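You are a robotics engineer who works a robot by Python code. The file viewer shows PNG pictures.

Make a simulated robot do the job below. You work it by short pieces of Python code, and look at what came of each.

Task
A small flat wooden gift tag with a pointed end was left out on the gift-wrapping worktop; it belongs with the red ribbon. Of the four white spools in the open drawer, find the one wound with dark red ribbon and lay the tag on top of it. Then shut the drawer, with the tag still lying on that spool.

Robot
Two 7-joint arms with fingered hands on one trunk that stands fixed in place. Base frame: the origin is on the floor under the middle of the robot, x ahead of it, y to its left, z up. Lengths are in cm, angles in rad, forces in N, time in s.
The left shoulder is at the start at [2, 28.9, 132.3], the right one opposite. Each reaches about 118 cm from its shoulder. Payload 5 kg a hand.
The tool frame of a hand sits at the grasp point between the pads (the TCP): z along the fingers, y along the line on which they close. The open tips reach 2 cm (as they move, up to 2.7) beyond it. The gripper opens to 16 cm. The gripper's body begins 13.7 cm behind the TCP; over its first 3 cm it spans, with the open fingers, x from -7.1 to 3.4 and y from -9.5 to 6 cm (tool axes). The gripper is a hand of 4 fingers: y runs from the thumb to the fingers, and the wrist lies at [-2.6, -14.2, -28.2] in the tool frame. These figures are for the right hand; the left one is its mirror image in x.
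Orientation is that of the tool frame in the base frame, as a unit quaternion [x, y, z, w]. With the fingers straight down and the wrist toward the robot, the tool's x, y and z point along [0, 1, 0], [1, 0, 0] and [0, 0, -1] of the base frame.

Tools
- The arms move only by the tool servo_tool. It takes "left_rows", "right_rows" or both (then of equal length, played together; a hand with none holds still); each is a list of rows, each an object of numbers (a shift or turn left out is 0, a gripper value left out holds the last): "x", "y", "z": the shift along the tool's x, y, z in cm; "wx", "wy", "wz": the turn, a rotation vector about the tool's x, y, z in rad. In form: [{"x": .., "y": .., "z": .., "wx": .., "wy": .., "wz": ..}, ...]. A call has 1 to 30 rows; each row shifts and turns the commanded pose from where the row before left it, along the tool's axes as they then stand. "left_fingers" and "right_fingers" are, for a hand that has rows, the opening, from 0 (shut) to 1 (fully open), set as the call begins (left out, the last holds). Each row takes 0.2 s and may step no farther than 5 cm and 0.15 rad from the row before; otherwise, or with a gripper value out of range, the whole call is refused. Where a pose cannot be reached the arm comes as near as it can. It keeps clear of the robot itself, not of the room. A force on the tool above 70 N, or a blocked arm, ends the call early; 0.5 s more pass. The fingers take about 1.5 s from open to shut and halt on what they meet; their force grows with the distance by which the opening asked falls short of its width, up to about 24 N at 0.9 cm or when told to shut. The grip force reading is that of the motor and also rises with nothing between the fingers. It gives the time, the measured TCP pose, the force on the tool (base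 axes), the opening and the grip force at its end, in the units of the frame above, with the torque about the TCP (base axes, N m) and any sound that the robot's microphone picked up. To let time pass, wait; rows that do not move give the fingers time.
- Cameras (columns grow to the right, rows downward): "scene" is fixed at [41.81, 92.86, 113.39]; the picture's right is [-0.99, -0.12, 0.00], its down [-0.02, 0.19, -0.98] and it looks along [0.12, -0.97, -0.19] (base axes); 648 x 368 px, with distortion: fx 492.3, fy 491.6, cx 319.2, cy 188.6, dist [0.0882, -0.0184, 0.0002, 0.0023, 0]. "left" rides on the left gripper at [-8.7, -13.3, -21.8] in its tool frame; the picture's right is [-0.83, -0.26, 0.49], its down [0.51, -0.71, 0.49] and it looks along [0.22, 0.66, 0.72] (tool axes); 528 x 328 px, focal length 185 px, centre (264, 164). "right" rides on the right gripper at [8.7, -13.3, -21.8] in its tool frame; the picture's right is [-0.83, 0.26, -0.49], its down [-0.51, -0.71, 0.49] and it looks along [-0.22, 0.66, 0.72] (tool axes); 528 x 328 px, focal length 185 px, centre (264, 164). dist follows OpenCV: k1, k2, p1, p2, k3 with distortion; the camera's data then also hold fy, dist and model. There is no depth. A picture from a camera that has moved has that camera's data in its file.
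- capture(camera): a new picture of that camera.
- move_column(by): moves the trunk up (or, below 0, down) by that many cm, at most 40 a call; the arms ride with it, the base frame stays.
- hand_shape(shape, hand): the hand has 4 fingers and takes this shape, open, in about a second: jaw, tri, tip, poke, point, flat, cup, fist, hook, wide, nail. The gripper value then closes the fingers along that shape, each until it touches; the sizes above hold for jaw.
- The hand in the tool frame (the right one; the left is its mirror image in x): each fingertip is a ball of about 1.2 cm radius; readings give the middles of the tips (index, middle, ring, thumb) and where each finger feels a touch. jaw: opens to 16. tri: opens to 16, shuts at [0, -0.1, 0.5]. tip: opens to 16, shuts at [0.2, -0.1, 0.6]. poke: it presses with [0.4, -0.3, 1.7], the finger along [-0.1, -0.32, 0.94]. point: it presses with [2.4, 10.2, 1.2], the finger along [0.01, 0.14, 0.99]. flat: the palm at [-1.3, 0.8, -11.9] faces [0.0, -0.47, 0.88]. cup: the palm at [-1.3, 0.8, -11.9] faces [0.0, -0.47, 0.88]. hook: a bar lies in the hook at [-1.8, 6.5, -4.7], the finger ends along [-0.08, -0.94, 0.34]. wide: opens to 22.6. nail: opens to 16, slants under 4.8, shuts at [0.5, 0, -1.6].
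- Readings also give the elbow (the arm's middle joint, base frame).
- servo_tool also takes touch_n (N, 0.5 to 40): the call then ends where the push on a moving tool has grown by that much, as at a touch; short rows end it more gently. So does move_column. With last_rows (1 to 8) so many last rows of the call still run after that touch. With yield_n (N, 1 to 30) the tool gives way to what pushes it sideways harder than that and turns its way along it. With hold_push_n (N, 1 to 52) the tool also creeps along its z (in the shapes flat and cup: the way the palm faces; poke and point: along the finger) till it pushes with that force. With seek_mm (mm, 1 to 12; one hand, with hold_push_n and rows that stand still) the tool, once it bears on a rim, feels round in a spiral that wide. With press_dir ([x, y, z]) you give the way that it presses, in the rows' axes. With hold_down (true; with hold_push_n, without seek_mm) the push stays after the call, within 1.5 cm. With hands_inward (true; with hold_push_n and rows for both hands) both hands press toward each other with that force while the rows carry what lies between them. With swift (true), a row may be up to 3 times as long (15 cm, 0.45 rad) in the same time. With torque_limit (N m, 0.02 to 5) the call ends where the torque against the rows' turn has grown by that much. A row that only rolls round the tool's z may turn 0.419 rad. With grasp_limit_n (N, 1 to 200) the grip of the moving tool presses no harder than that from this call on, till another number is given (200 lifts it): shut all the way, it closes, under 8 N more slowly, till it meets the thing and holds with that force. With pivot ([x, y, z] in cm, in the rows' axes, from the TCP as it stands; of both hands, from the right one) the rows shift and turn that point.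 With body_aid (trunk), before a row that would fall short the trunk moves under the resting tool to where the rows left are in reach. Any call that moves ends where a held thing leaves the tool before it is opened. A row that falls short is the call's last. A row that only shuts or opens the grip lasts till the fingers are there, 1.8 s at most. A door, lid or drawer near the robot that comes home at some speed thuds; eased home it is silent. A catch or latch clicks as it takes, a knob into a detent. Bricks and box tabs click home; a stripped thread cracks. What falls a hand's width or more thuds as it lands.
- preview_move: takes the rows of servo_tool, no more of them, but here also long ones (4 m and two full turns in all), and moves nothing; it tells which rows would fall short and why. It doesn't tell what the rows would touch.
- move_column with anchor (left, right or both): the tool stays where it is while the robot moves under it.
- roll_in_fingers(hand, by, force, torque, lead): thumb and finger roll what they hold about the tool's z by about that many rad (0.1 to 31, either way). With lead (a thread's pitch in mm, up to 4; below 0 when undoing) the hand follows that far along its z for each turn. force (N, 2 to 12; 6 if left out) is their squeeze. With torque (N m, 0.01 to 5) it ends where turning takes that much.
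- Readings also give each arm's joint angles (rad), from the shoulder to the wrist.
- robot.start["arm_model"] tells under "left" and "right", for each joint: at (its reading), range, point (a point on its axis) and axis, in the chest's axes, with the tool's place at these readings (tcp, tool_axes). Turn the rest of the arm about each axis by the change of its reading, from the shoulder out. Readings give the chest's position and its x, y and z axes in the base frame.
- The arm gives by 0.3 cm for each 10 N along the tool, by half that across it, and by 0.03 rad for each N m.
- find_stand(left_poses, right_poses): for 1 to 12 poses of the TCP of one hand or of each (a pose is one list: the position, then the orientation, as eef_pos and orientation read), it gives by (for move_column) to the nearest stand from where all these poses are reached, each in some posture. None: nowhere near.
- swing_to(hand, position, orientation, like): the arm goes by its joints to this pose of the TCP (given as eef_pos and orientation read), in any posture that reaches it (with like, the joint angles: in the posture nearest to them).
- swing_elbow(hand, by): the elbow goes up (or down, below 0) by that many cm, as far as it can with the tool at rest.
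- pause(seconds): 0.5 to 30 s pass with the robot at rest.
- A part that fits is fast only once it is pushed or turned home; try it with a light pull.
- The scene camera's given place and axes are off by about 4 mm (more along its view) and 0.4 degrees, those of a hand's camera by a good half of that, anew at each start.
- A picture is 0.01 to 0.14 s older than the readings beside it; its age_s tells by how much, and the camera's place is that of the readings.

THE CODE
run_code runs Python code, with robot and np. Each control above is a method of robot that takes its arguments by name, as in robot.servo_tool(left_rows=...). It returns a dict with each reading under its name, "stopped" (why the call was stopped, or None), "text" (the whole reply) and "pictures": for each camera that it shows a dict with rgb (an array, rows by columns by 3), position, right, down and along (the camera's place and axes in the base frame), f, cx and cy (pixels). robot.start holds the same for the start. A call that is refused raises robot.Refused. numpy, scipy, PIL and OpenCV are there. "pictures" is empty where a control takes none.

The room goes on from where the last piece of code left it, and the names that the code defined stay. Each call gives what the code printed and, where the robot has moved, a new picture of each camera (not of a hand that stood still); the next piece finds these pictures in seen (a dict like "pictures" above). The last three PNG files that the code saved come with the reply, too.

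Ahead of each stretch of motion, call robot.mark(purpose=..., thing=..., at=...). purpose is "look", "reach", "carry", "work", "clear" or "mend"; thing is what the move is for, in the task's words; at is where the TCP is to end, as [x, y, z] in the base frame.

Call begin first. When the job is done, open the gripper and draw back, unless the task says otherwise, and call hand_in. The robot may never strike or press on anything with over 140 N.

Request:
begin()

```text
The code runs in /workdir/runs/start0.
t: 0.0
left_eef_pos: [72.85, 34.56, 113.75]
left_orientation: [0.708, 0.706, -0.002, -0.001]
left_contact_force: [-0.3, 0.7, -0.2]
left_torque: [0.0, -0.03, 0.01]
left_grip_width: 15.95
left_finger_force: 0.0
left_shape: jaw
left_fingertips: [[-1.13, 9.09, 0.42], [1.92, 9.26, 0.59], [4.83, 9.35, 0.04], [0.01, -9.34, 0.28]]
left_joint angles: [2.646, 0.157, -0.058, 1.861, -0.096, -0.127, -0.072]
left_elbow: [26.13, 36.09, 169.47]
right_eef_pos: [69.73, -19.32, 106.19]
right_orientation: [0.708, 0.707, -0.001, -0.001]
right_contact_force: [0.0, -0.4, 0.4]
right_torque: [-0.02, 0.01, -0.01]
right_grip_width: 15.97
right_finger_force: 0.1
right_shape: jaw
right_fingertips: [[1.07, 9.06, 0.48], [-1.86, 9.18, 0.57], [-4.83, 9.37, 0.02], [-0.09, -9.24, 0.28]]
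right_joint angles: [2.567, -0.129, 0.066, 1.983, 0.262, 0.075, -0.117]
right_elbow: [29.12, -23.17, 167.76]
trunk travel left (down, up): [-32.5, 36.5]
chest position: [1.03, 0.12, 132.25]
chest axes: [[1.0, 0.0, -0.0076], [0.0, 1.0, -0.0011], [0.0076, 0.0011, 1.0]]
at 0 s; pictures: scene, right, left
```

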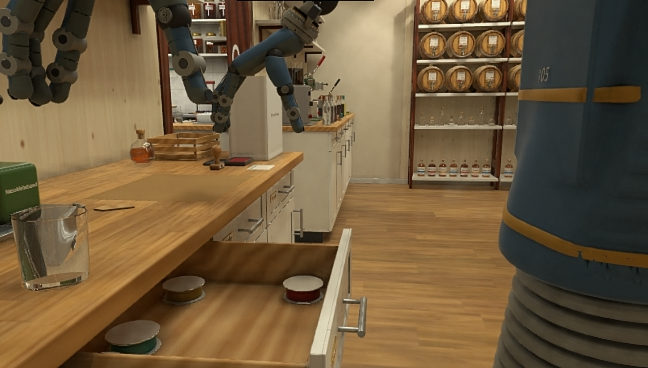

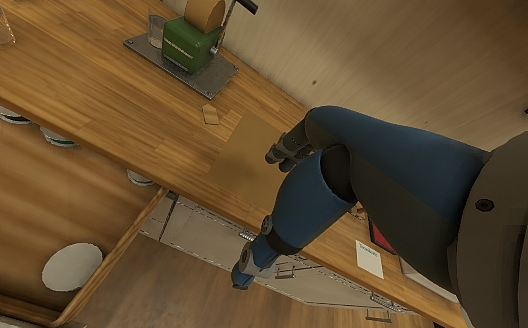

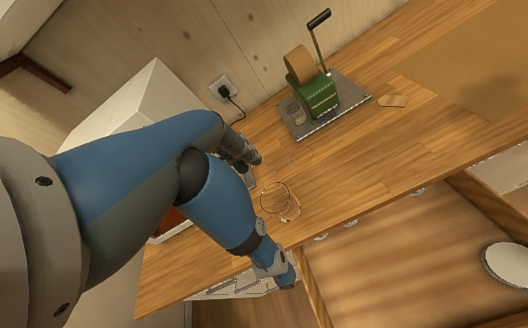

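```python
import numpy as np, cv2
from PIL import Image
S=robot.start
print(S.keys())
for k,p in S['pictures'].items():
    print(k,{a:(b if a!='rgb' else b.shape) for a,b in p.items()})
    Image.fromarray(p['rgb']).resize((p['rgb'].shape[1]*3,p['rgb'].shape[0]*3),Image.LANCZOS).save(f'{k}_big.png')
print(S['arm_model'])
print(S['text'])
```

```text
dict_keys(['stopped', 'text', 't', 'left_eef_pos', 'left_orientation', 'left_contact_force', 'left_torque', 'left_grip_width', 'left_finger_force', 'left_shape', 'left_fingertips', 'left_joint angles', 'left_elbow', 'right_eef_pos', 'right_orientation', 'right_contact_force', 'right_torque', 'right_grip_width', 'right_finger_force', 'right_shape', 'right_fingertips', 'right_joint angles', 'right_elbow', 'trunk travel left (down, up)', 'chest position', 'chest axes', 'pictures', 'arm_model'])
scene {'position': array([ 41.81,  92.86, 113.39]), 'right': array([-0.9923, -0.1235,  0.    ]), 'down': array([-0.0236,  0.1898, -0.9815]), 'along': array([ 0.1212, -0.974 , -0.1913]), 'f': 492.3, 'cx': 319.2, 'cy': 188.6, 'fy': 491.6, 'dist': array([ 0.0882, -0.0184,  0.0002,  0.0023,  0.    ]), 'model': 'radial', 'age_s': 0.046, 'rgb': (368, 648, 3)}
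right {'position': array([ 56.49, -10.59, 128.05]), 'right': array([ 0.2591, -0.8334,  0.4882]), 'down': array([-0.71  , -0.5071, -0.4888]), 'along': array([ 0.6549, -0.22  , -0.723 ]), 'f': 184.7, 'cx': 264.0, 'cy': 164.0, 'age_s': 0.047, 'rgb': (328, 528, 3)}
left {'position': array([ 59.37,  25.83, 135.71]), 'right': array([-0.2594, -0.835 , -0.4853]), 'down': array([-0.7096,  0.5056, -0.4906]), 'along': array([ 0.655 ,  0.2171, -0.7237]), 'f': 184.7, 'cx': 264.0, 'cy': 164.0, 'age_s': 0.015, 'rgb': (328, 528, 3)}
{'left': {'at': [2.64592, 0.15673, -0.0569, 1.86104, -0.09529, -0.12776, -0.07173], 'range': [[-1.15192, 2.96706], [-0.40143, 2.56563], [-2.56563, 2.56563], [0.03491, 2.51327], [-2.86234, 2.86234], [-2.00713, 2.00713], [-3.00197, 3.00197]], 'point': [[1.0, 20.67, 0.13], [1.0, 28.76, 0.13], [7.21, 30.84, 11.84], [24.75, 35.89, 37.51], [36.52, 36.59, 30.61], [56.4, 36.87, 10.8], [59.77, 36.87, 6.45]], 'axis': [[0.0, -1.0, -0.0011], [-0.8832, -0.0005, 0.4689], [-0.4632, -0.1551, -0.8726], [-0.1233, 0.9863, -0.1098], [-0.7083, -0.0099, 0.7058], [0.0566, -0.9975, 0.0428], [-0.6129, -0.0009, 0.7902]], 'slides': [False, False, False, False, False, False, False], 'tcp': [71.03, 34.26, -17.2], 'tool_axes': [[0.0, 1.0, 0.0011], [0.9999, 0.0, 0.0139], [0.0139, 0.0011, -0.9999]]}, 'right': {'at': [2.56668, -0.12881, 0.06632, 1.98322, 0.2611, 0.07418, -0.11711], 'range': [[-1.15192, 2.96706], [-0.40143, 2.56563], [-2.56563, 2.56563], [0.03491, 2.51327], [-2.86234, 2.86234], [-2.00713, 2.00713], [-3.00197, 3.00197]], 'point': [[1.0, -20.97, 0.08], [1.0, -29.06, 0.07], [8.15, -27.35, 11.29], [27.73, -23.13, 35.59], [37.89, -22.5, 26.49], [53.42, -22.23, 3.11], [56.79, -22.23, -1.24]], 'axis': [[0.0, -1.0, -0.0011], [0.8433, 0.0006, -0.5374], [0.533, 0.1275, 0.8365], [-0.1247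, 0.9896, -0.0713], [0.5531, 0.0097, -0.833], [-0.0922, -0.9931, -0.0727], [0.613, 0.0009, -0.79]], 'slides': [False, False, False, False, False, False, False], 'tcp': [68.06, -19.56, -24.88], 'tool_axes': [[-0.0001, 1.0, 0.0011], [0.9999, 0.0001, 0.0141], [0.0141, 0.0011, -0.9999]]}}
t: 0.0
left_eef_pos: [72.85, 34.56, 113.75]
left_orientation: [0.708, 0.706, -0.002, -0.001]
left_contact_force: [-0.3, 0.7, -0.2]
left_torque: [0.0, -0.03, 0.01]
left_grip_width: 15.95
left_finger_force: 0.0
left_shape: jaw
left_fingertips: [[-1.13, 9.09, 0.42], [1.92, 9.26, 0.59], [4.83, 9.35, 0.04], [0.01, -9.34, 0.28]]
left_joint angles: [2.646, 0.157, -0.058, 1.861, -0.096, -0.127, -0.072]
left_elbow: [26.13, 36.09, 169.47]
right_eef_pos: [69.73, -19.32, 106.19]
right_orientation: [0.708, 0.707, -0.001, -0.001]
right_contact_force: [0.0, -0.4, 0.4]
right_torque: [-0.02, 0.01, -0.01]
right_grip_width: 15.97
right_finger_force: 0.1
right_shape: jaw
right_fingertips: [[1.07, 9.06, 0.48], [-1.86, 9.18, 0.57], [-4.83, 9.37, 0.02], [-0.09, -9.24, 0.28]]
right_joint angles: [2.567, -0.129, 0.066, 1.983, 0.262, 0.075, -0.117]
right_elbow: [29.12, -23.17, 167.76]
trunk travel left (down, up): [-32.5, 36.5]
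chest position: [1.03, 0.12, 132.25]
chest axes: [[1.0, 0.0, -0.0076], [0.0, 1.0, -0.0011], [0.0076, 0.0011, 1.0]]
at 0 s; pictures: scene_big.png, right_big.png, left_big.png
```

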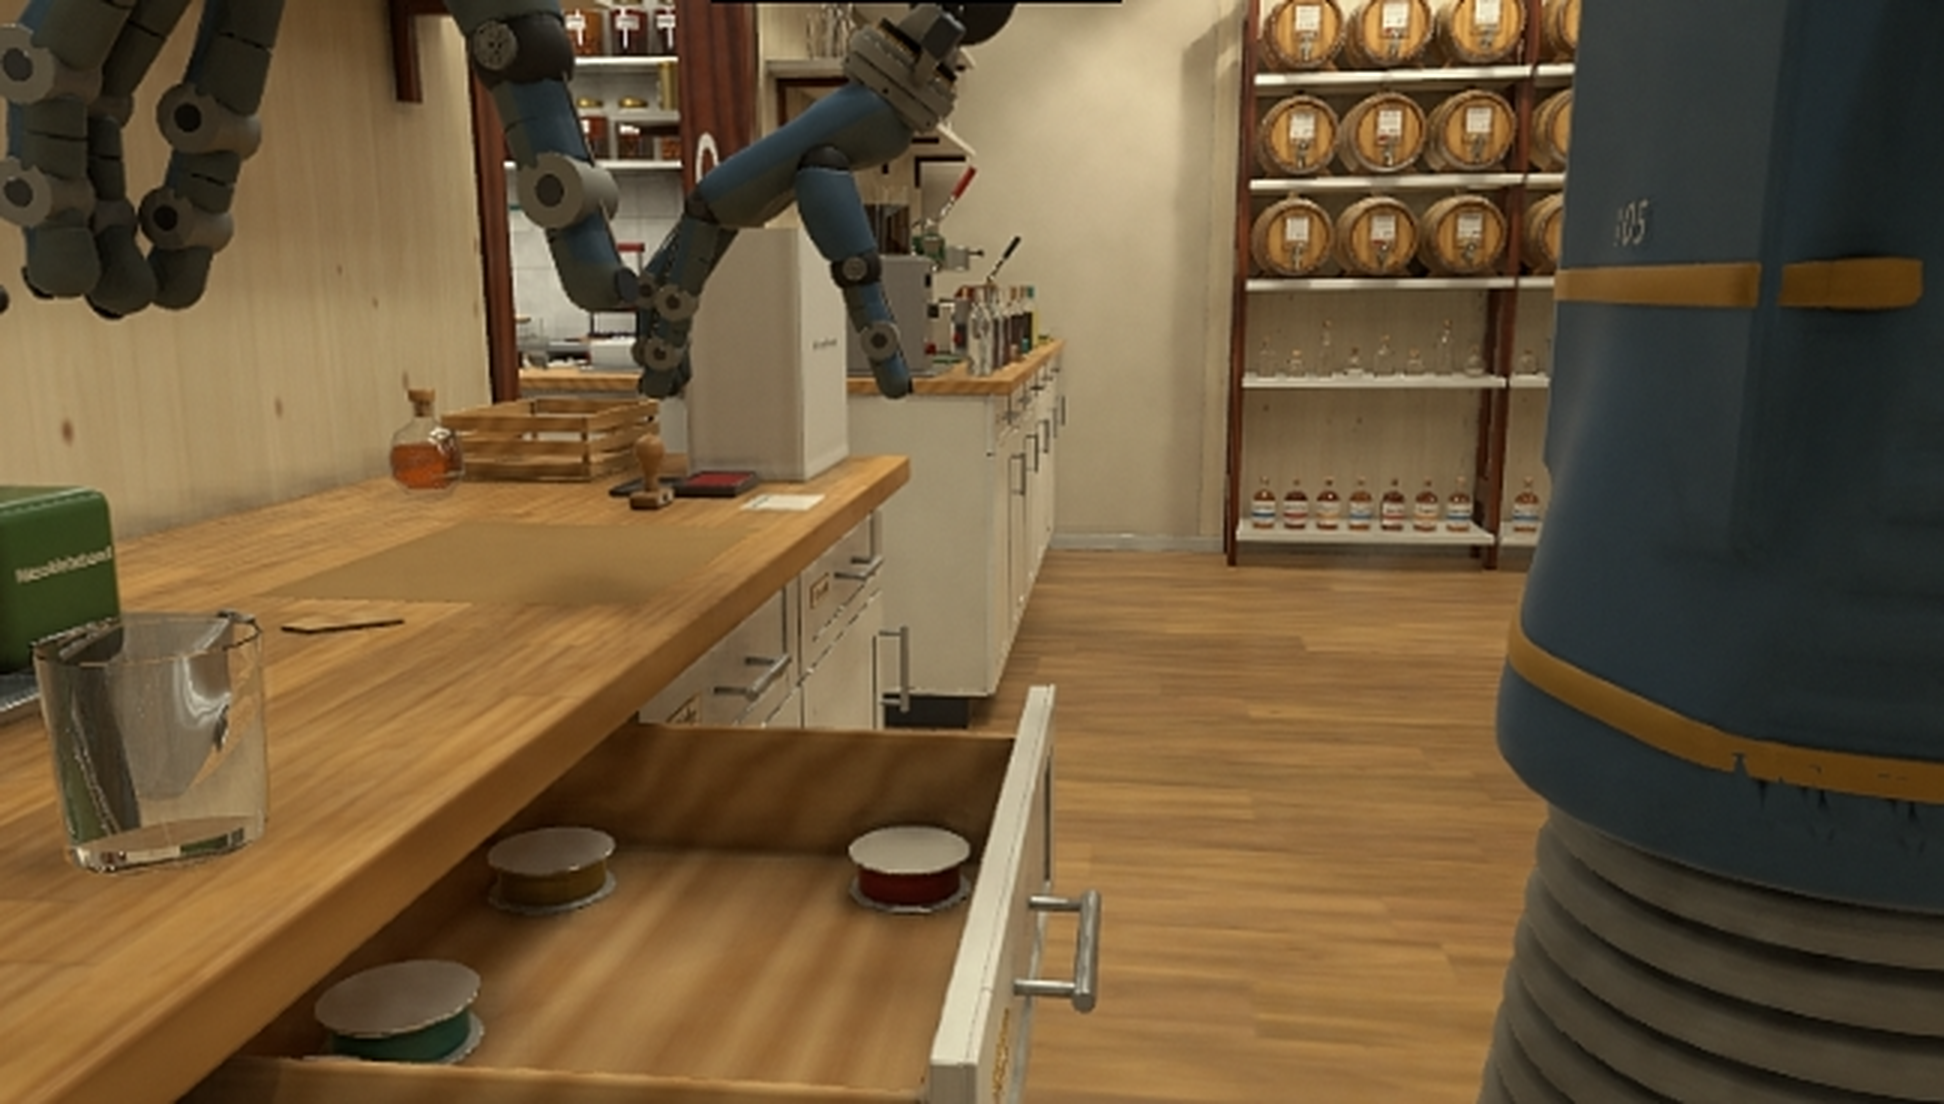

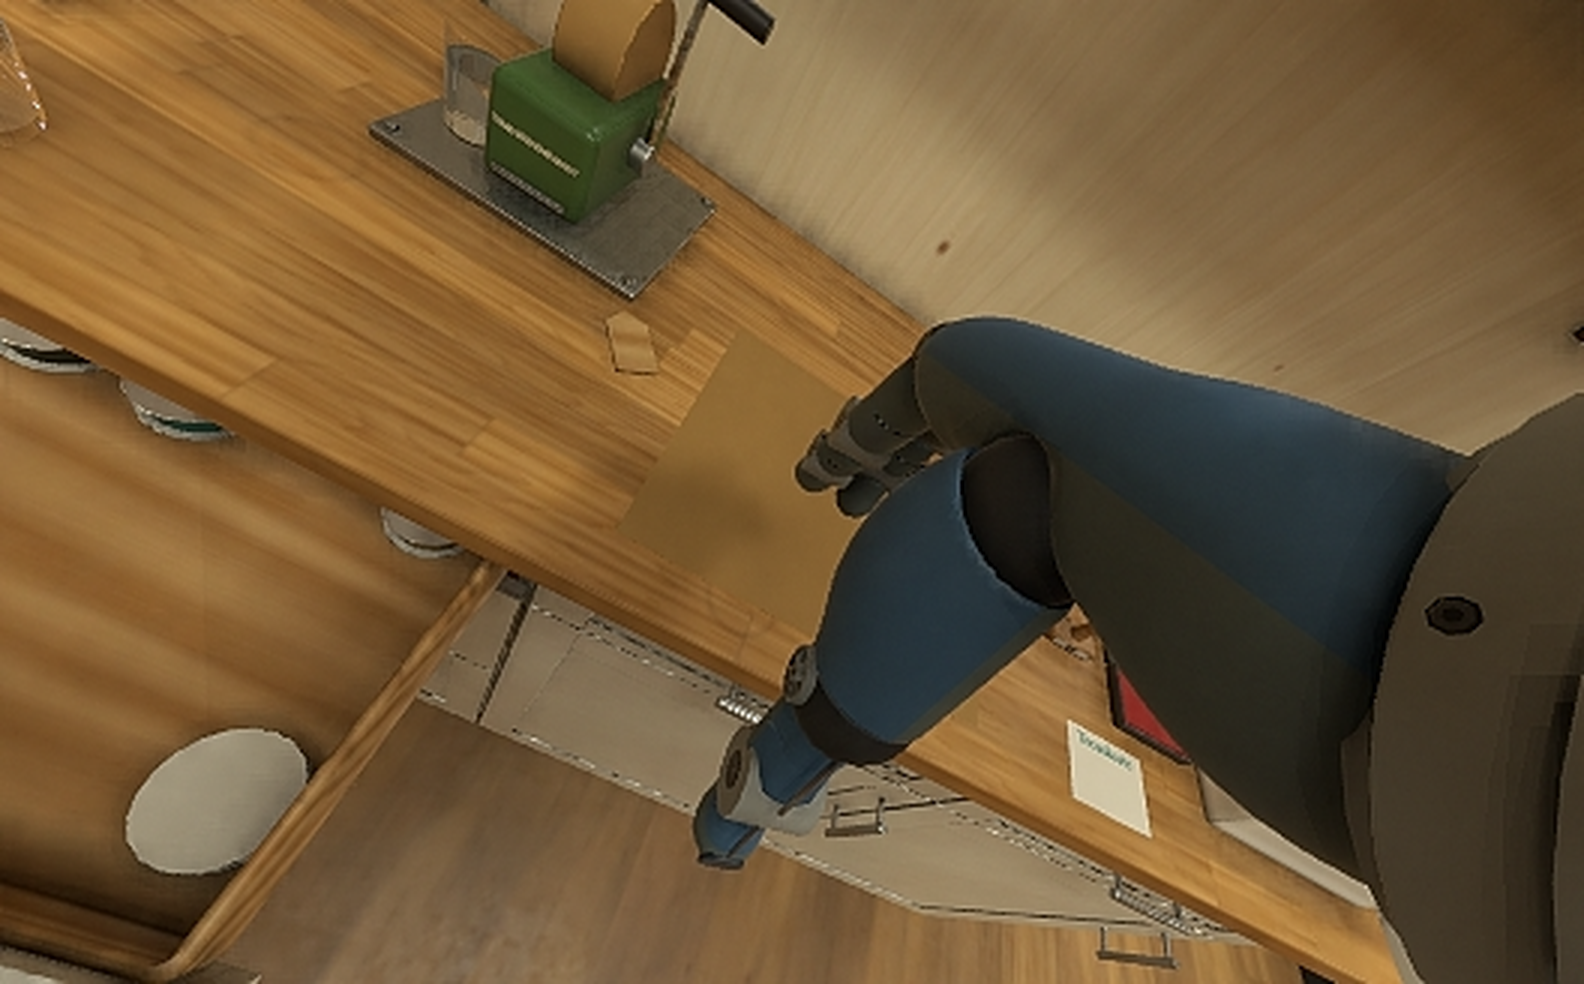

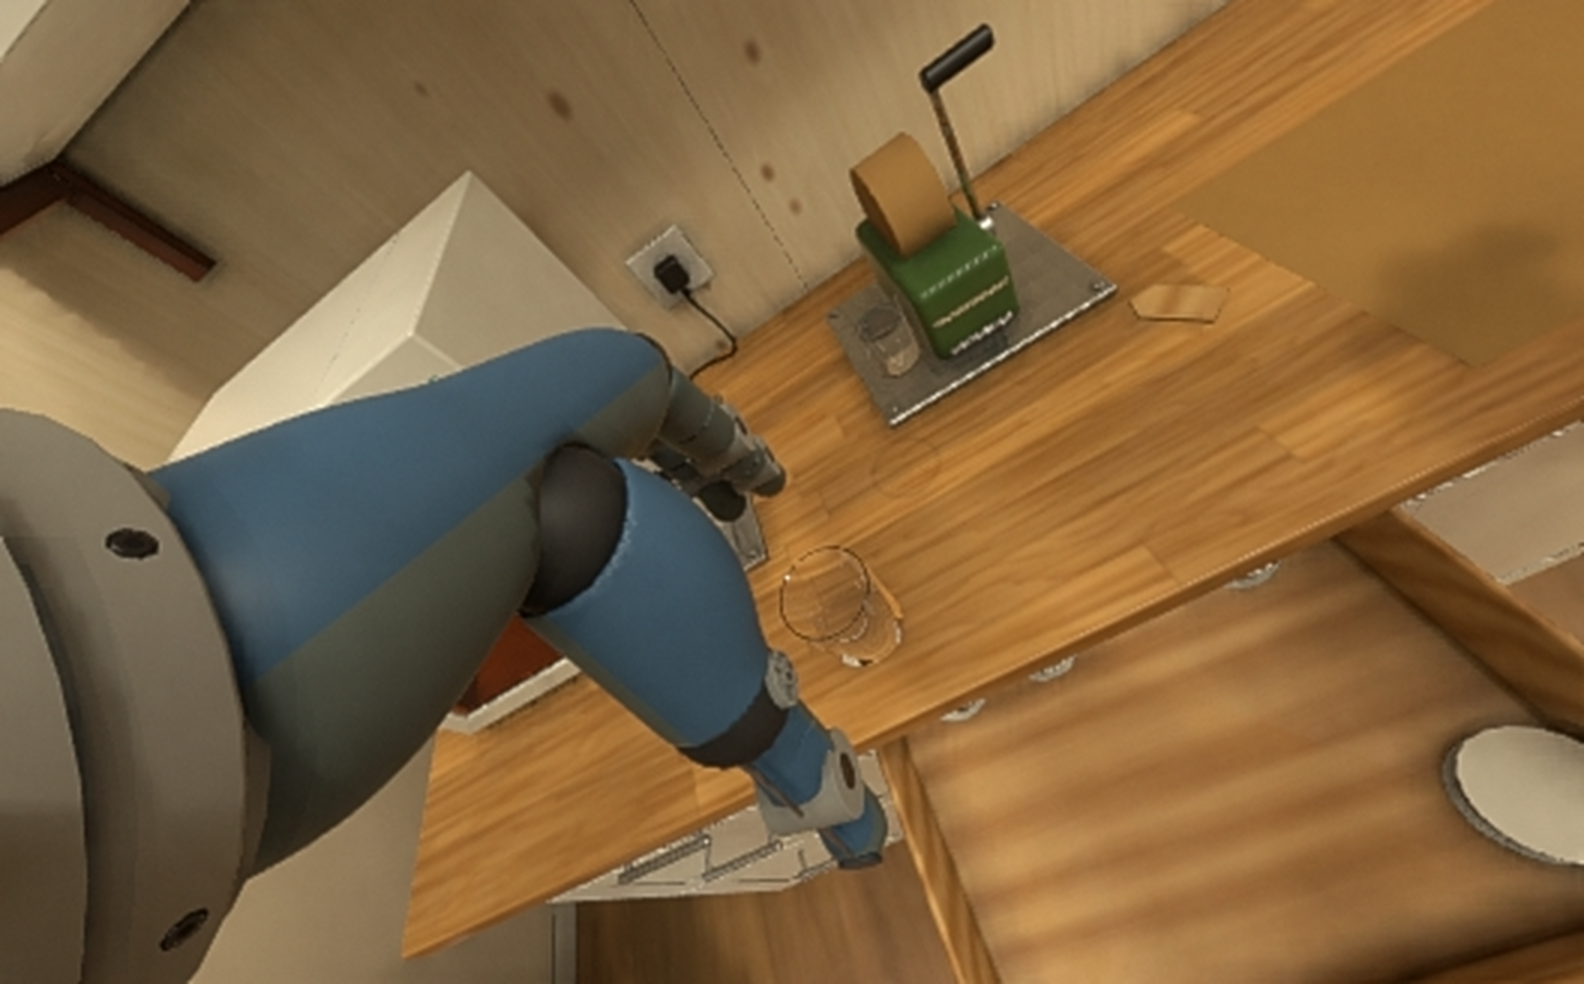

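```python
P0=S['pictures']
def crop(p,x0,y0,x1,y1,s,gain=1.0,interp=Image.BICUBIC,grid=True):
    im=np.clip(p['rgb'][y0:y1,x0:x1].astype(float)*gain,0,255).astype(np.uint8)
    im=np.array(Image.fromarray(im).resize(((x1-x0)*s,(y1-y0)*s),interp))
    if grid:
        for x in range(x0,x1):
            if x%10==0:
                X=int((x-x0+0.5)*s); cv2.line(im,(X,0),(X,8),(0,255,255),1); cv2.putText(im,str(x),(X-12,20),0,0.4,(0,255,255),1)
        for y in range(y0,y1):
            if y%10==0:
                Y=int((y-y0+0.5)*s); cv2.line(im,(0,Y),(8,Y),(0,255,255),1); cv2.putText(im,str(y),(10,Y+4),0,0.4,(0,255,255),1)
    return im
def save(n,*ims):
    h=max(i.shape[0] for i in ims)
    Image.fromarray(np.hstack([np.pad(i,((0,h-i.shape[0]),(0,6),(0,0))) for i in ims])).save(n)
save('a.png',crop(P0['right'],195,95,230,135,16),crop(P0['left'],370,85,415,115,16),crop(P0['scene'],88,195,140,220,12))
save('b.png',crop(P0['right'],0,95,170,195,8,1.6))
save('c.png',crop(P0['scene'],90,220,380,368,6,1.4))
```

```text
at 0 s; pictures: a.png, b.png, c.png
```

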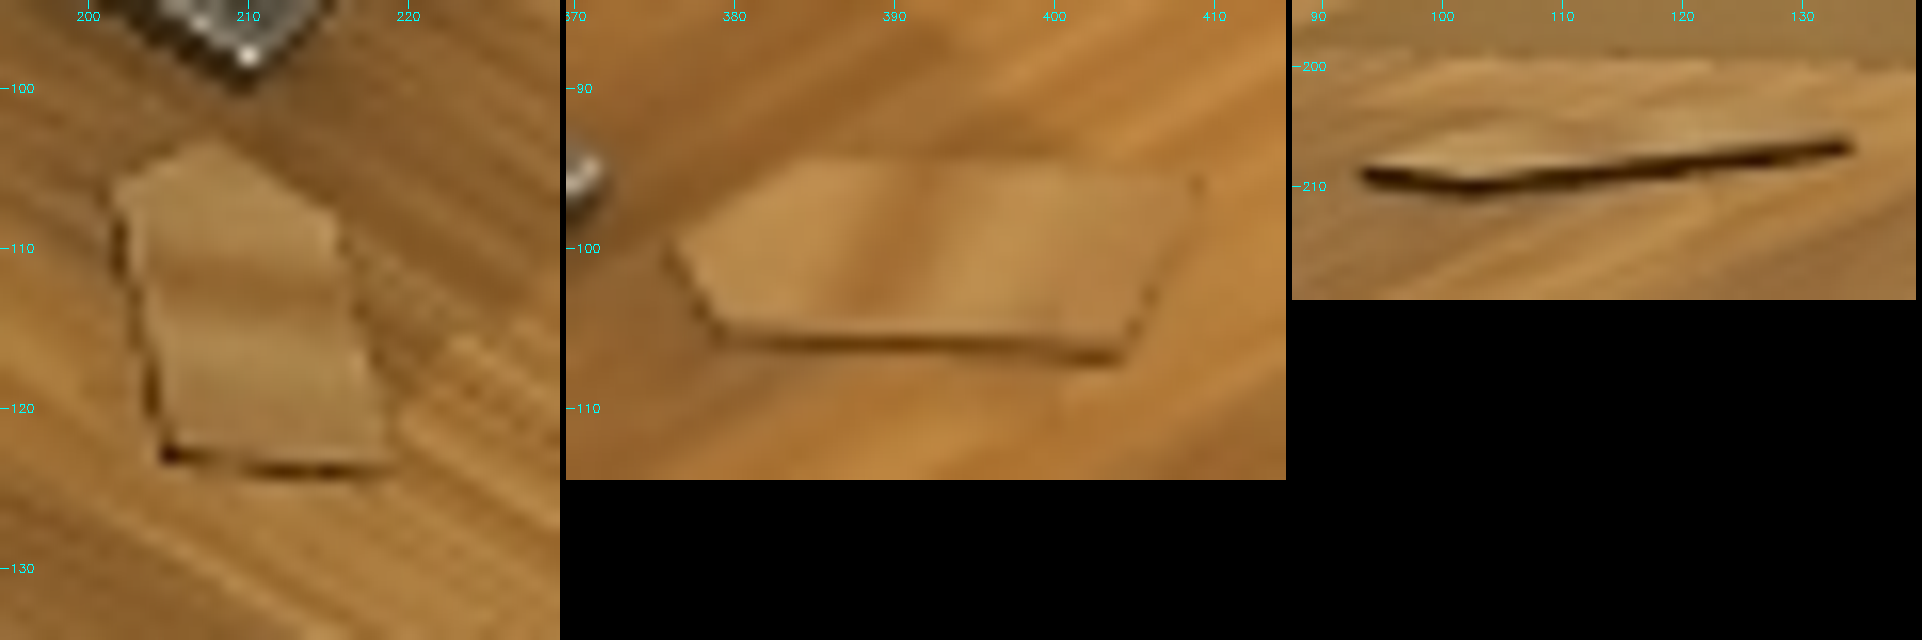

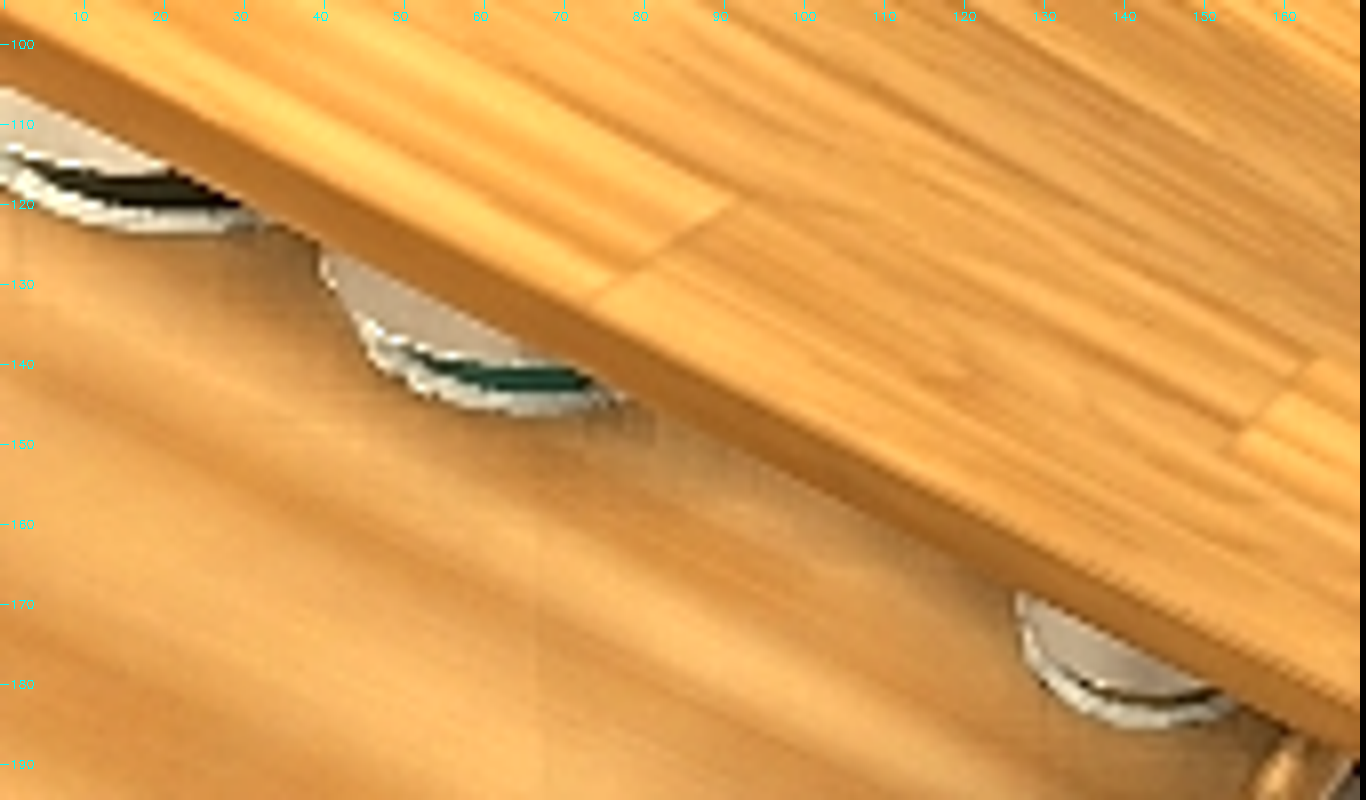

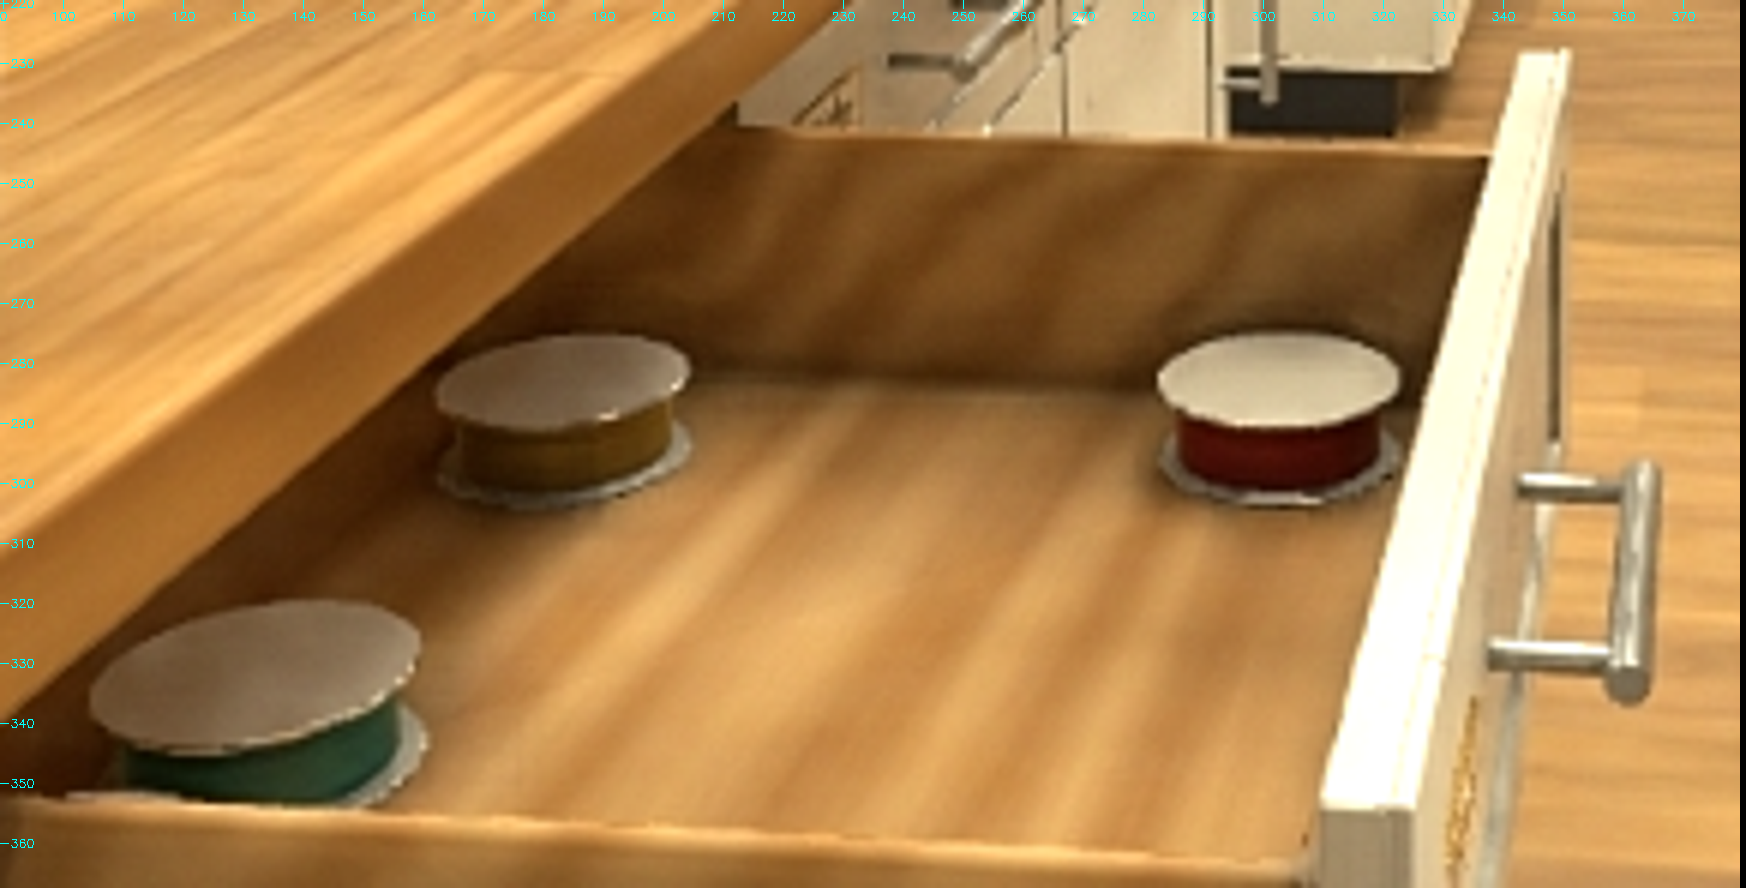

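```python
from scipy.spatial.transform import Rotation as Rot
from scipy.optimize import least_squares
np.set_printoptions(precision=2,suppress=True,linewidth=150)
def ray(p,u,v):
    if 'dist' in p:
        K=np.array([[p['f'],0,p['cx']],[0,p['fy'],p['cy']],[0,0,1]])
        x,y=cv2.undistortPoints(np.array([[[u,v]]],float),K,np.array(p['dist']))[0,0]
    else: x,y=(u-p['cx'])/p['f'],(v-p['cy'])/p['f']
    d=np.array(p['along'])+x*np.array(p['right'])+y*np.array(p['down'])
    return np.array(p['position'],float),d/np.linalg.norm(d)
def proj(p,X):
    d=np.array(X,float)-p['position']; x,y,z=d@p['right'],d@p['down'],d@p['along']
    x/=z;y/=z
    if 'dist' in p:
        k1,k2,p1,p2,k3=p['dist']; r=x*x+y*y; f=1+k1*r+k2*r*r+k3*r**3
        x,y=x*f+2*p1*x*y+p2*(r+2*x*x),y*f+p1*(r+2*y*y)+2*p2*x*y
        return np.array([p['cx']+p['f']*x,p['cy']+p['fy']*y])
    return np.array([p['cx']+p['f']*x,p['cy']+p['f']*y])
def tri(obs):
    A=np.zeros((3,3));b=np.zeros(3)
    for p,u,v in obs:
        o,d=ray(p,u,v);M=np.eye(3)-np.outer(d,d);A+=M;b+=M@o
    X=np.linalg.solve(A,b)
    return X,[np.round(proj(p,X)-[u,v],1) for p,u,v in obs]
def onz(p,u,v,z):
    o,d=ray(p,u,v);return o+d*(z-o[2])/d[2]
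R_,L_,C_=P0['right'],P0['left'],P0['scene']
tagR=[(207.7,102.8),(201.6,106.5),(204.8,122.6),(219.3,123.7),(215.5,108.2)]
tagL=[(376,99.6),(379,105.3),(404.3,106.3),(409.2,95.4),(384.3,94.2)]
tagC=[(93.2,208.3),(102.5,209.4),(134,206.0),None,None]
for r,l,c in zip(tagR,tagL,tagC):
    print(tri([(R_,*r),(L_,*l)]), tri([(R_,*r),(L_,*l),(C_,*c)]) if c else '')
print('plate corner',tri([(R_,210,99),(L_,372,96)]))
print('spool',tri([(R_,72,267),(C_,302.6,282.6)]))
save('a.png',crop(R_,0,220,170,328,8,1.3))
save('b.png',crop(L_,420,160,528,328,6,1.3))
```

```text
(array([100.19,   0.36,  89.58]), [array([-0.4,  0.4]), array([-0.1, -0.6])]) (array([99.78,  0.38, 89.96]), [array([-0.8,  0.1]), array([ 0.7, -0.9]), array([-0.6,  0.3])])
(array([97.94,  0.99, 89.21]), [array([-0.3,  0.3]), array([-0.1, -0.4])]) (array([97.4 ,  1.02, 89.84]), [array([-0.8, -0.4]), array([ 1. , -0.9]), array([-0.4,  0.9])])
(array([92.94, -2.53, 89.5 ]), [array([-0.3,  0.3]), array([-0.1, -0.4])]) (array([92.61, -2.49, 89.92]), [array([-0.6, -0.1]), array([ 0.8, -0.8]), array([-0.3,  0.6])])
(array([95.42, -5.72, 89.49]), [array([-0.5,  0.5]), array([-0.2, -0.7])]) 
(array([100.3 ,  -2.25,  89.48]), [array([-0.2,  0.2]), array([-0.1, -0.3])]) 
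plate corner (array([101.77,   0.49,  90.02]), [array([-0.3,  0.3]), array([-0.1, -0.4])])
spool (array([56.28,  1.89, 76.53]), [array([ 0.6, -0.9]), array([0.8, 0. ])])
at 0 s; pictures: a.png, b.png
```

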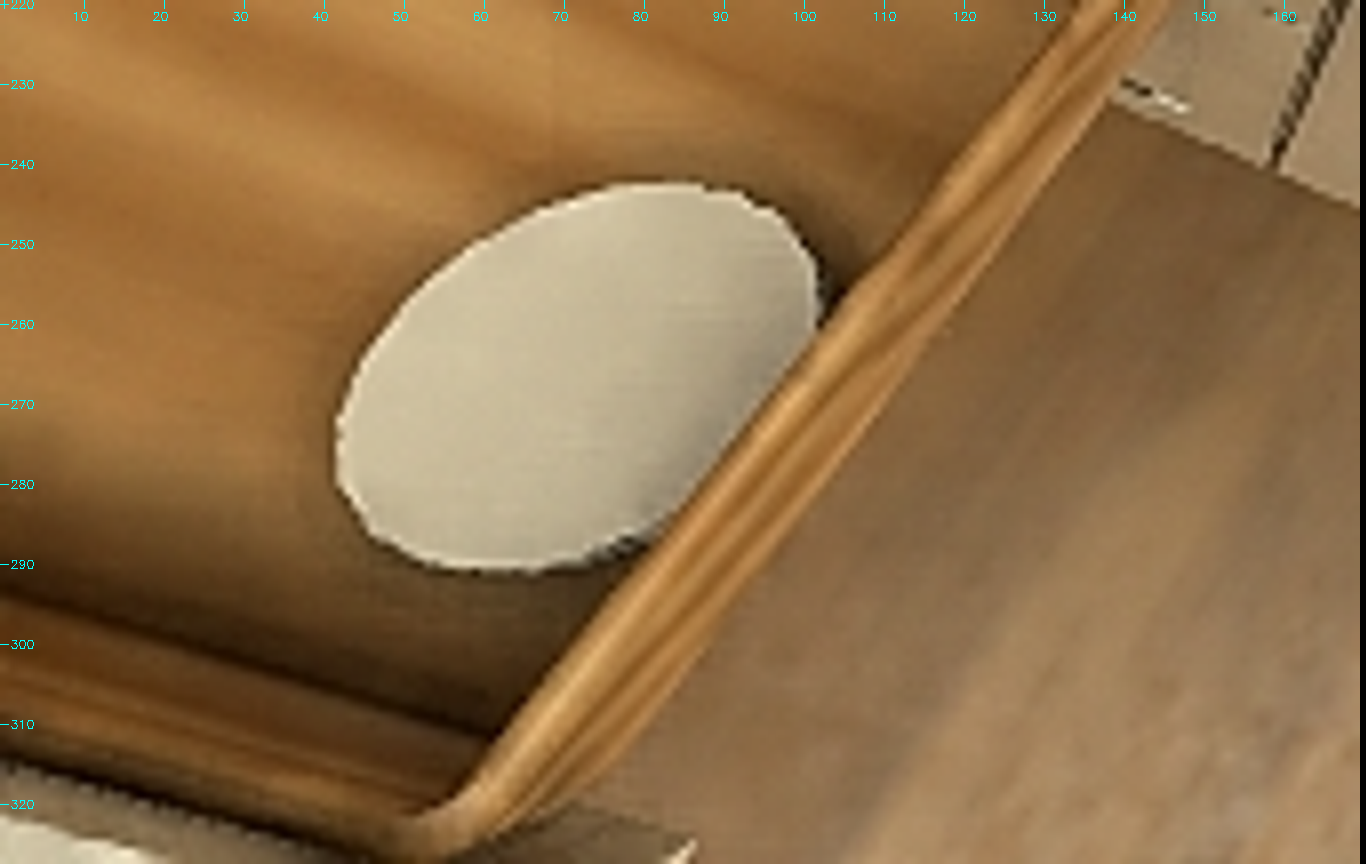

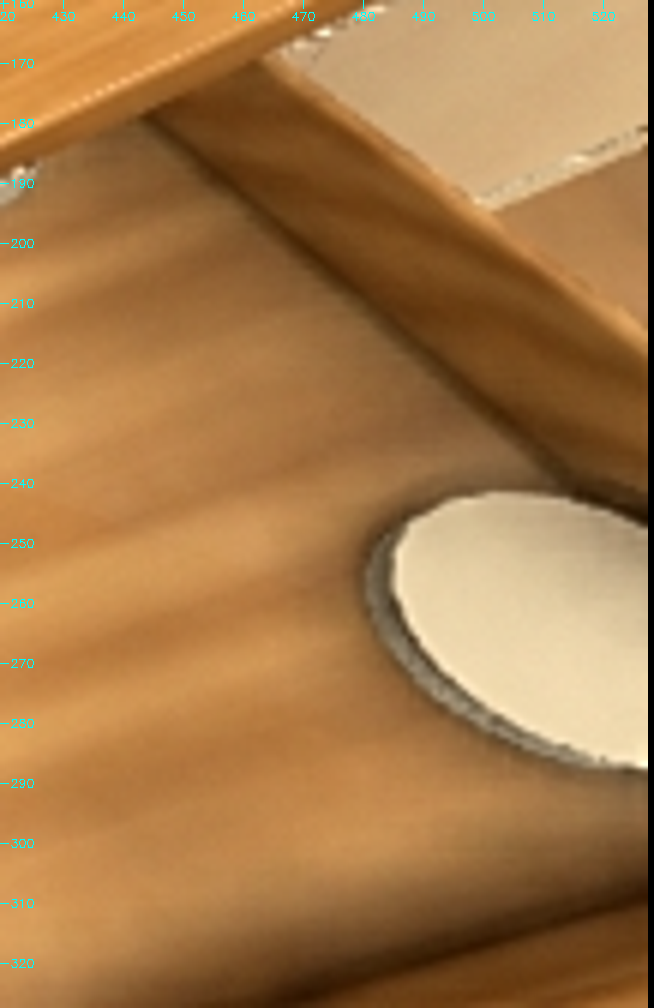

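```python
def fr(pts,x0,y0,s): return [(x0+X/s-0.5,y0+Y/s-0.5) for X,Y in pts]
eR=fr([(335,440),(352,385),(420,292),(520,220),(660,182),(770,208),(817,285),(365,523),(430,562),(510,571),(600,555)],0,220,8)
eL=fr([(395,580),(410,525),(450,499),(510,491),(580,500),(640,522),(415,635),(470,698),(550,748),(630,768)],420,160,6)
eC=fr([(1158,381),(1399,381),(1280,332),(1278,428),(1200,345),(1360,345),(1200,417),(1355,417)],90,220,6)
def res(q):
    r=[]
    for p,e in((R_,eR),(L_,eL),(C_,eC)):
        th=np.linspace(0,2*np.pi,720)
        pr=np.array([proj(p,[q[0]+q[3]*np.cos(t),q[1]+q[3]*np.sin(t),q[2]]) for t in th])
        for u in e: r.append(np.min(np.linalg.norm(pr-u,axis=1)))
    return r
f=least_squares(res,[56.3,1.9,76.5,4],diff_step=1e-3);print(f.x,np.array(f.fun))
for p,e in((R_,eR),(L_,eL),(C_,eC)):
    pts=np.array([onz(p,*u,f.x[2]) for u in e])
    g=least_squares(lambda q:np.linalg.norm(pts[:,:2]-q[:2],axis=1)-q[2],[56,2,4]);print(g.x)
# drawer
print('wall/front corner inner top',tri([(R_,54,321.5),(C_,338,245)]))
for z in(82,83,84,85):
    print(z,'R wall',onz(R_,54,321.5,z),onz(R_,134,220,z),'L wall',onz(L_,464,169,z),onz(L_,527,216,z),'C',onz(C_,338,245,z),onz(C_,222,241,z),'near wall',onz(C_,95,353,z),onz(C_,305,363,z))
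for z in(84,85,86,87):
    print(z,'front',[onz(C_,*u,z) for u in[(342.5,228.5),(351,228),(310,353.5),(325,353.5)]], onz(R_,0,321,z),onz(R_,87,324.5,z))
for z in(72,73,74):
    print(z,'floor',onz(L_,444,179,z),onz(L_,514,240,z),onz(C_,230,282,z),onz(R_,0,293,z),onz(R_,60,311,z),onz(L_,527,308,z))
print('top edge',[onz(R_,*u,89.6) for u in[(0,96),(169,183),(400,298)]],[onz(L_,*u,89.6) for u in[(420,184),(527,131),(135,319)]],[onz(C_,*u,89.6) for u in[(90,310),(220,221),(303,153)]])
```

```text
[56.48  2.07 76.34  4.02] [1.21 1.66 1.66 1.12 0.53 0.19 0.46 1.04 0.35 0.35 1.08 1.48 0.81 0.1  0.8  1.09 1.5  1.81 2.22 2.36 1.26 0.34 0.12 1.49 1.14 1.15 1.18 1.39 0.94]
[56.47  1.85  4.  ]
[56.4   2.41  4.07]
[56.51  1.42  4.07]
wall/front corner inner top (array([49.93, -2.76, 83.03]), [array([-0.3,  0.5]), array([-0.3,  0. ])])
82 R wall [49.83 -2.57 82.  ] [66.24 -2.52 82.  ] L wall [74.47 -2.82 82.  ] [62.34 -2.86 82.  ] C [50.15 -6.04 82.  ] [75.16 -5.87 82.  ] near wall [75.88 40.32 82.  ] [50.1  39.91 82.  ]
83 R wall [49.97 -2.75 83.  ] [66.03 -2.7  83.  ] L wall [74.19 -2.28 83.  ] [62.28 -2.33 83.  ] C [49.88 -2.89 83.  ] [74.1  -2.72 83.  ] near wall [74.8 42.  83. ] [49.84 41.6  83.  ]
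84 R wall [50.12 -2.92 84.  ] [65.82 -2.87 84.  ] L wall [73.91 -1.75 84.  ] [62.23 -1.79 84.  ] C [49.62  0.26 84.  ] [73.04  0.42 84.  ] near wall [73.71 43.67 84.  ] [49.57 43.28 84.  ]
85 R wall [50.26 -3.09 85.  ] [65.61 -3.05 85.  ] L wall [73.63 -1.22 85.  ] [62.17 -1.26 85.  ] C [49.35  3.41 85.  ] [71.98  3.57 85.  ] near wall [72.63 45.34 85.  ] [49.31 44.97 85.  ]
84 front [array([ 49.66, -11.78,  84.  ]), array([ 47.83, -12.43,  84.  ]), array([49.31, 41.25, 84.  ]), array([47.61, 41.03, 84.  ])] [48.84  2.37 84.  ] [50.75 -6.83 84.  ]
85 front [array([49.4 , -8.22, 85.  ]), array([47.63, -8.85, 85.  ]), array([49.05, 43.  , 85.  ]), array([47.41, 42.79, 85.  ])] [49.01  2.07 85.  ] [50.88 -6.91 85.  ]
86 front [array([49.13, -4.66, 86.  ]), array([47.42, -5.26, 86.  ]), array([48.8 , 44.76, 86.  ]), array([47.21, 44.56, 86.  ])] [49.19  1.78 86.  ] [51.01 -7.   86.  ]
87 front [array([48.86, -1.1 , 87.  ]), array([47.22, -1.68, 87.  ]), array([48.54, 46.51, 87.  ]), array([47.01, 46.32, 87.  ])] [49.36  1.49 87.  ] [51.14 -7.08 87.  ]
72 floor [77.12 -2.8  72.  ] [59.85 -2.56 72.  ] [74.3  -7.74 72.  ] [49.77  9.04 72.  ] [49.82 -0.51 72.  ] [49.88  5.35 72.  ]
73 floor [76.85 -2.35 73.  ] [59.84 -2.11 73.  ] [73.51 -5.31 73.  ] [49.89  8.69 73.  ] [49.94 -0.69 73.  ] [50.03  5.67 73.  ]
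74 floor [76.57 -1.9  74.  ] [59.83 -1.67 74.  ] [72.73 -2.88 74.  ] [50.01  8.34 74.  ] [50.06 -0.87 74.  ] [50.18  5.99 74.  ]
top edge [array([73.41, 25.29, 89.6 ]), array([73.33, -4.72, 89.6 ]), array([ 74.19, -74.92,  89.6 ])] [array([73.32,  8.99, 89.6 ]), array([ 73.7 , -11.08,  89.6 ]), array([73.3 , 96.73, 89.6 ])] [array([73.37, 44.5 , 89.6 ]), array([71.49,  5.74, 89.6 ]), array([  72.59, -101.75,   89.6 ])]
at 0 s; pictures: none, as the robot has not moved
```

```python
def Rdown(yaw_deg,ty=0,tx=0):
    a=np.radians(yaw_deg); y=np.array([np.cos(a),np.sin(a),0]); z=np.array([0,0,-1.]); x=np.cross(y,z)
    return np.column_stack([x,y,z])@Rot.from_rotvec([0,np.radians(ty),0]).as_matrix()@Rot.from_rotvec([np.radians(tx),0,0]).as_matrix()
def pose(p,R): return [float(v) for v in list(p)+list(Rot.from_matrix(R).as_quat())]
for z in (89.5,90.0,90.3):
    a=np.array([onz(R_,*u,z) for u in tagR]);b=np.array([onz(L_,*u,z) for u in tagL])
    print(z,a[:,:2].tolist().__len__(),a.mean(0),b.mean(0))
    for t in(a,b):
        d=(t[1]-t[2])+(t[4]-t[3]); d/=np.linalg.norm(d); n=np.array([-d[1],d[0],0])
        print('  ang',np.degrees(np.arctan2(d[1],d[0])),'w',(t[1]-t[4])@n,(t[2]-t[3])@n,'len',(t[0]-(t[2]+t[3])/2)@d)
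tagc=np.array([96.3,-2.1,89.7])
for hand in('left','right'):
    for ty in(0,5,10,15,20,25):
        R=Rdown(-54,ty)
        p=tagc+R[:,2]*1.6
        try: r=robot.find_stand(**{hand+'_poses':[pose(p,R)]})
        except Exception as e: r=e
        print(hand,ty,R[:,2],r)
```

```text
89.5 5 [97.51 -1.85 89.5 ] [97.14 -1.71 89.5 ]
  ang 36.38658274158187 w 4.092874887755638 4.128117146777784 len 7.632267102088264
  ang 35.9124465817401 w 4.268352091405031 3.8767210201964875 len 7.505046402167437
90.0 5 [96.98 -1.96 90.  ] [96.73 -1.42 90.  ]
  ang 36.386582741581876 w 4.039789610352836 4.074574771333193 len 7.5332753108809
  ang 35.91244658174018 w 4.222167801301099 3.834774244388252 len 7.423840533284405
90.3 5 [96.66 -2.03 90.3 ] [96.49 -1.24 90.3 ]
  ang 36.38658274158191 w 4.007938443911158 4.042449346066449 len 7.473880236156487
  ang 35.912446581740134 w 4.194457227238745 3.8096061789033215 len 7.375117011954616
left 0 [ 0.  0. -1.] {'stopped': None, 'text': 'by: None', 'by': None, 'pictures': {}}
left 5 [ 0.07  0.05 -1.  ] {'stopped': None, 'text': 'by: None', 'by': None, 'pictures': {}}
left 10 [ 0.14  0.1  -0.98] {'stopped': None, 'text': 'by: None', 'by': None, 'pictures': {}}
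left 15 [ 0.21  0.15 -0.97] {'stopped': None, 'text': 'by: None', 'by': None, 'pictures': {}}
left 20 [ 0.28  0.2  -0.94] {'stopped': None, 'text': 'by: None', 'by': None, 'pictures': {}}
left 25 [ 0.34  0.25 -0.91] {'stopped': None, 'text': 'by: None', 'by': None, 'pictures': {}}
right 0 [ 0.  0. -1.] {'stopped': None, 'text': 'by: None', 'by': None, 'pictures': {}}
right 5 [ 0.07  0.05 -1.  ] {'stopped': None, 'text': 'by: None', 'by': None, 'pictures': {}}
right 10 [ 0.14  0.1  -0.98] {'stopped': None, 'text': 'by: None', 'by': None, 'pictures': {}}
right 15 [ 0.21  0.15 -0.97] {'stopped': None, 'text': 'by: None', 'by': None, 'pictures': {}}
right 20 [ 0.28  0.2  -0.94] {'stopped': None, 'text': 'by: None', 'by': None, 'pictures': {}}
right 25 [ 0.34  0.25 -0.91] {'stopped': None, 'text': 'by: -10.0', 'by': -10.0, 'pictures': {}}
at 0 s; pictures: scene
```

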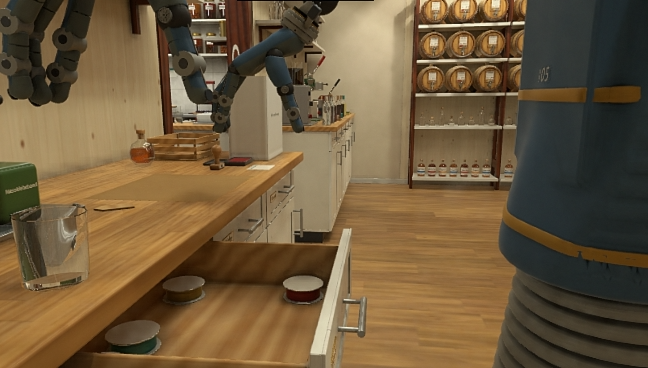

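```python
def fs(hand,p,R):
    return robot.find_stand(**{hand+'_poses':[pose(p,R)]})['by']
print('pinch, left')
for yaw in(-54,-30,-70):
    print(yaw,[(x,fs('left',[x,0,88.5],Rdown(yaw))) for x in(80,82,84,86,88,90,92)])
print('poke')
tipL=np.array([-0.4,-0.3,1.7])
for yaw in(-20,-35):
  for tx in(-10,-20,-30,-40):
    R=Rdown(yaw,0,tx);print(yaw,tx,R[:,2],fs('left',tagc-R@tipL,R))
print('place',[(yaw,fs('left',[56.5,2,75],Rdown(yaw))) for yaw in(0,-15,-30,-45)])
# obstacles
print('crank grip',tri([(R_,255,11),(L_,329,11)]),'roll',tri([(R_,207,32),(L_,301,84)]))
print('plate',onz(R_,124,43,90),onz(R_,238,69,90),'glass',onz(L_,290,212,89.7),onz(C_,56,284,89.7))
for x in (44,44.5,45,47.5):
    out=[]
    for u in[(363,297),(361,335),(343,300),(338,328.5)]:
        o,d=ray(C_,*u);out.append(o+d*(x-o[0])/d[0])
    print(x,out)
```

```text
pinch, left
-54 [(80, -10.0), (82, -10.0), (84, -10.0), (86, -10.0), (88, -10.0), (90, None), (92, None)]
-30 [(80, -10.0), (82, -10.0), (84, -10.0), (86, -10.0), (88, -10.0), (90, -10.0), (92, -10.0)]
-70 [(80, -10.0), (82, -10.0), (84, -10.0), (86, None), (88, None), (90, None), (92, None)]
poke
-20 -10 [ 0.16 -0.06 -0.98] -10.0
-20 -20 [ 0.32 -0.12 -0.94] -10.0
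-20 -30 [ 0.47 -0.17 -0.87] -20.0
-20 -40 [ 0.6  -0.22 -0.77] -20.0
-35 -10 [ 0.14 -0.1  -0.98] None
-35 -20 [ 0.28 -0.2  -0.94] -10.0
-35 -30 [ 0.41 -0.29 -0.87] -20.0
-35 -40 [ 0.53 -0.37 -0.77] -20.0
place [(0, 0.0), (-15, 0.0), (-30, 0.0), (-45, 0.0)]
crank grip (array([116.68,   1.17, 111.37]), [array([ 0.1, -0.2]), array([0. , 0.2])]) roll (array([121.82,  14.03,  95.24]), [array([-2.3,  2.5]), array([-0.7, -3.1])])
plate [101.97  26.04  90.  ] [125.76   0.55  90.  ] glass [81.09 37.39 89.7 ] [81.73 38.03 89.7 ]
44 [array([44.  , 19.96, 81.97]), array([44.  , 27.1 , 79.31]), array([ 44.  ,  62.8 , 100.15]), array([ 44.  ,  66.58, 100.08])]
44.5 [array([44.5 ,  3.32, 74.8 ]), array([44.5 , 12.08, 71.53]), array([44.5 , 55.93, 97.13]), array([44.5 , 60.59, 97.04])]
45 [array([ 45.  , -13.33,  67.62]), array([45.  , -2.93, 63.75]), array([45.  , 49.07, 94.11]), array([45.  , 54.59, 94.  ])]
47.5 [array([ 47.5 , -96.55,  31.76]), array([ 47.5 , -78.01,  24.85]), array([47.5 , 14.75, 79.  ]), array([47.5 , 24.59, 78.81])]
at 0 s; pictures: scene
```

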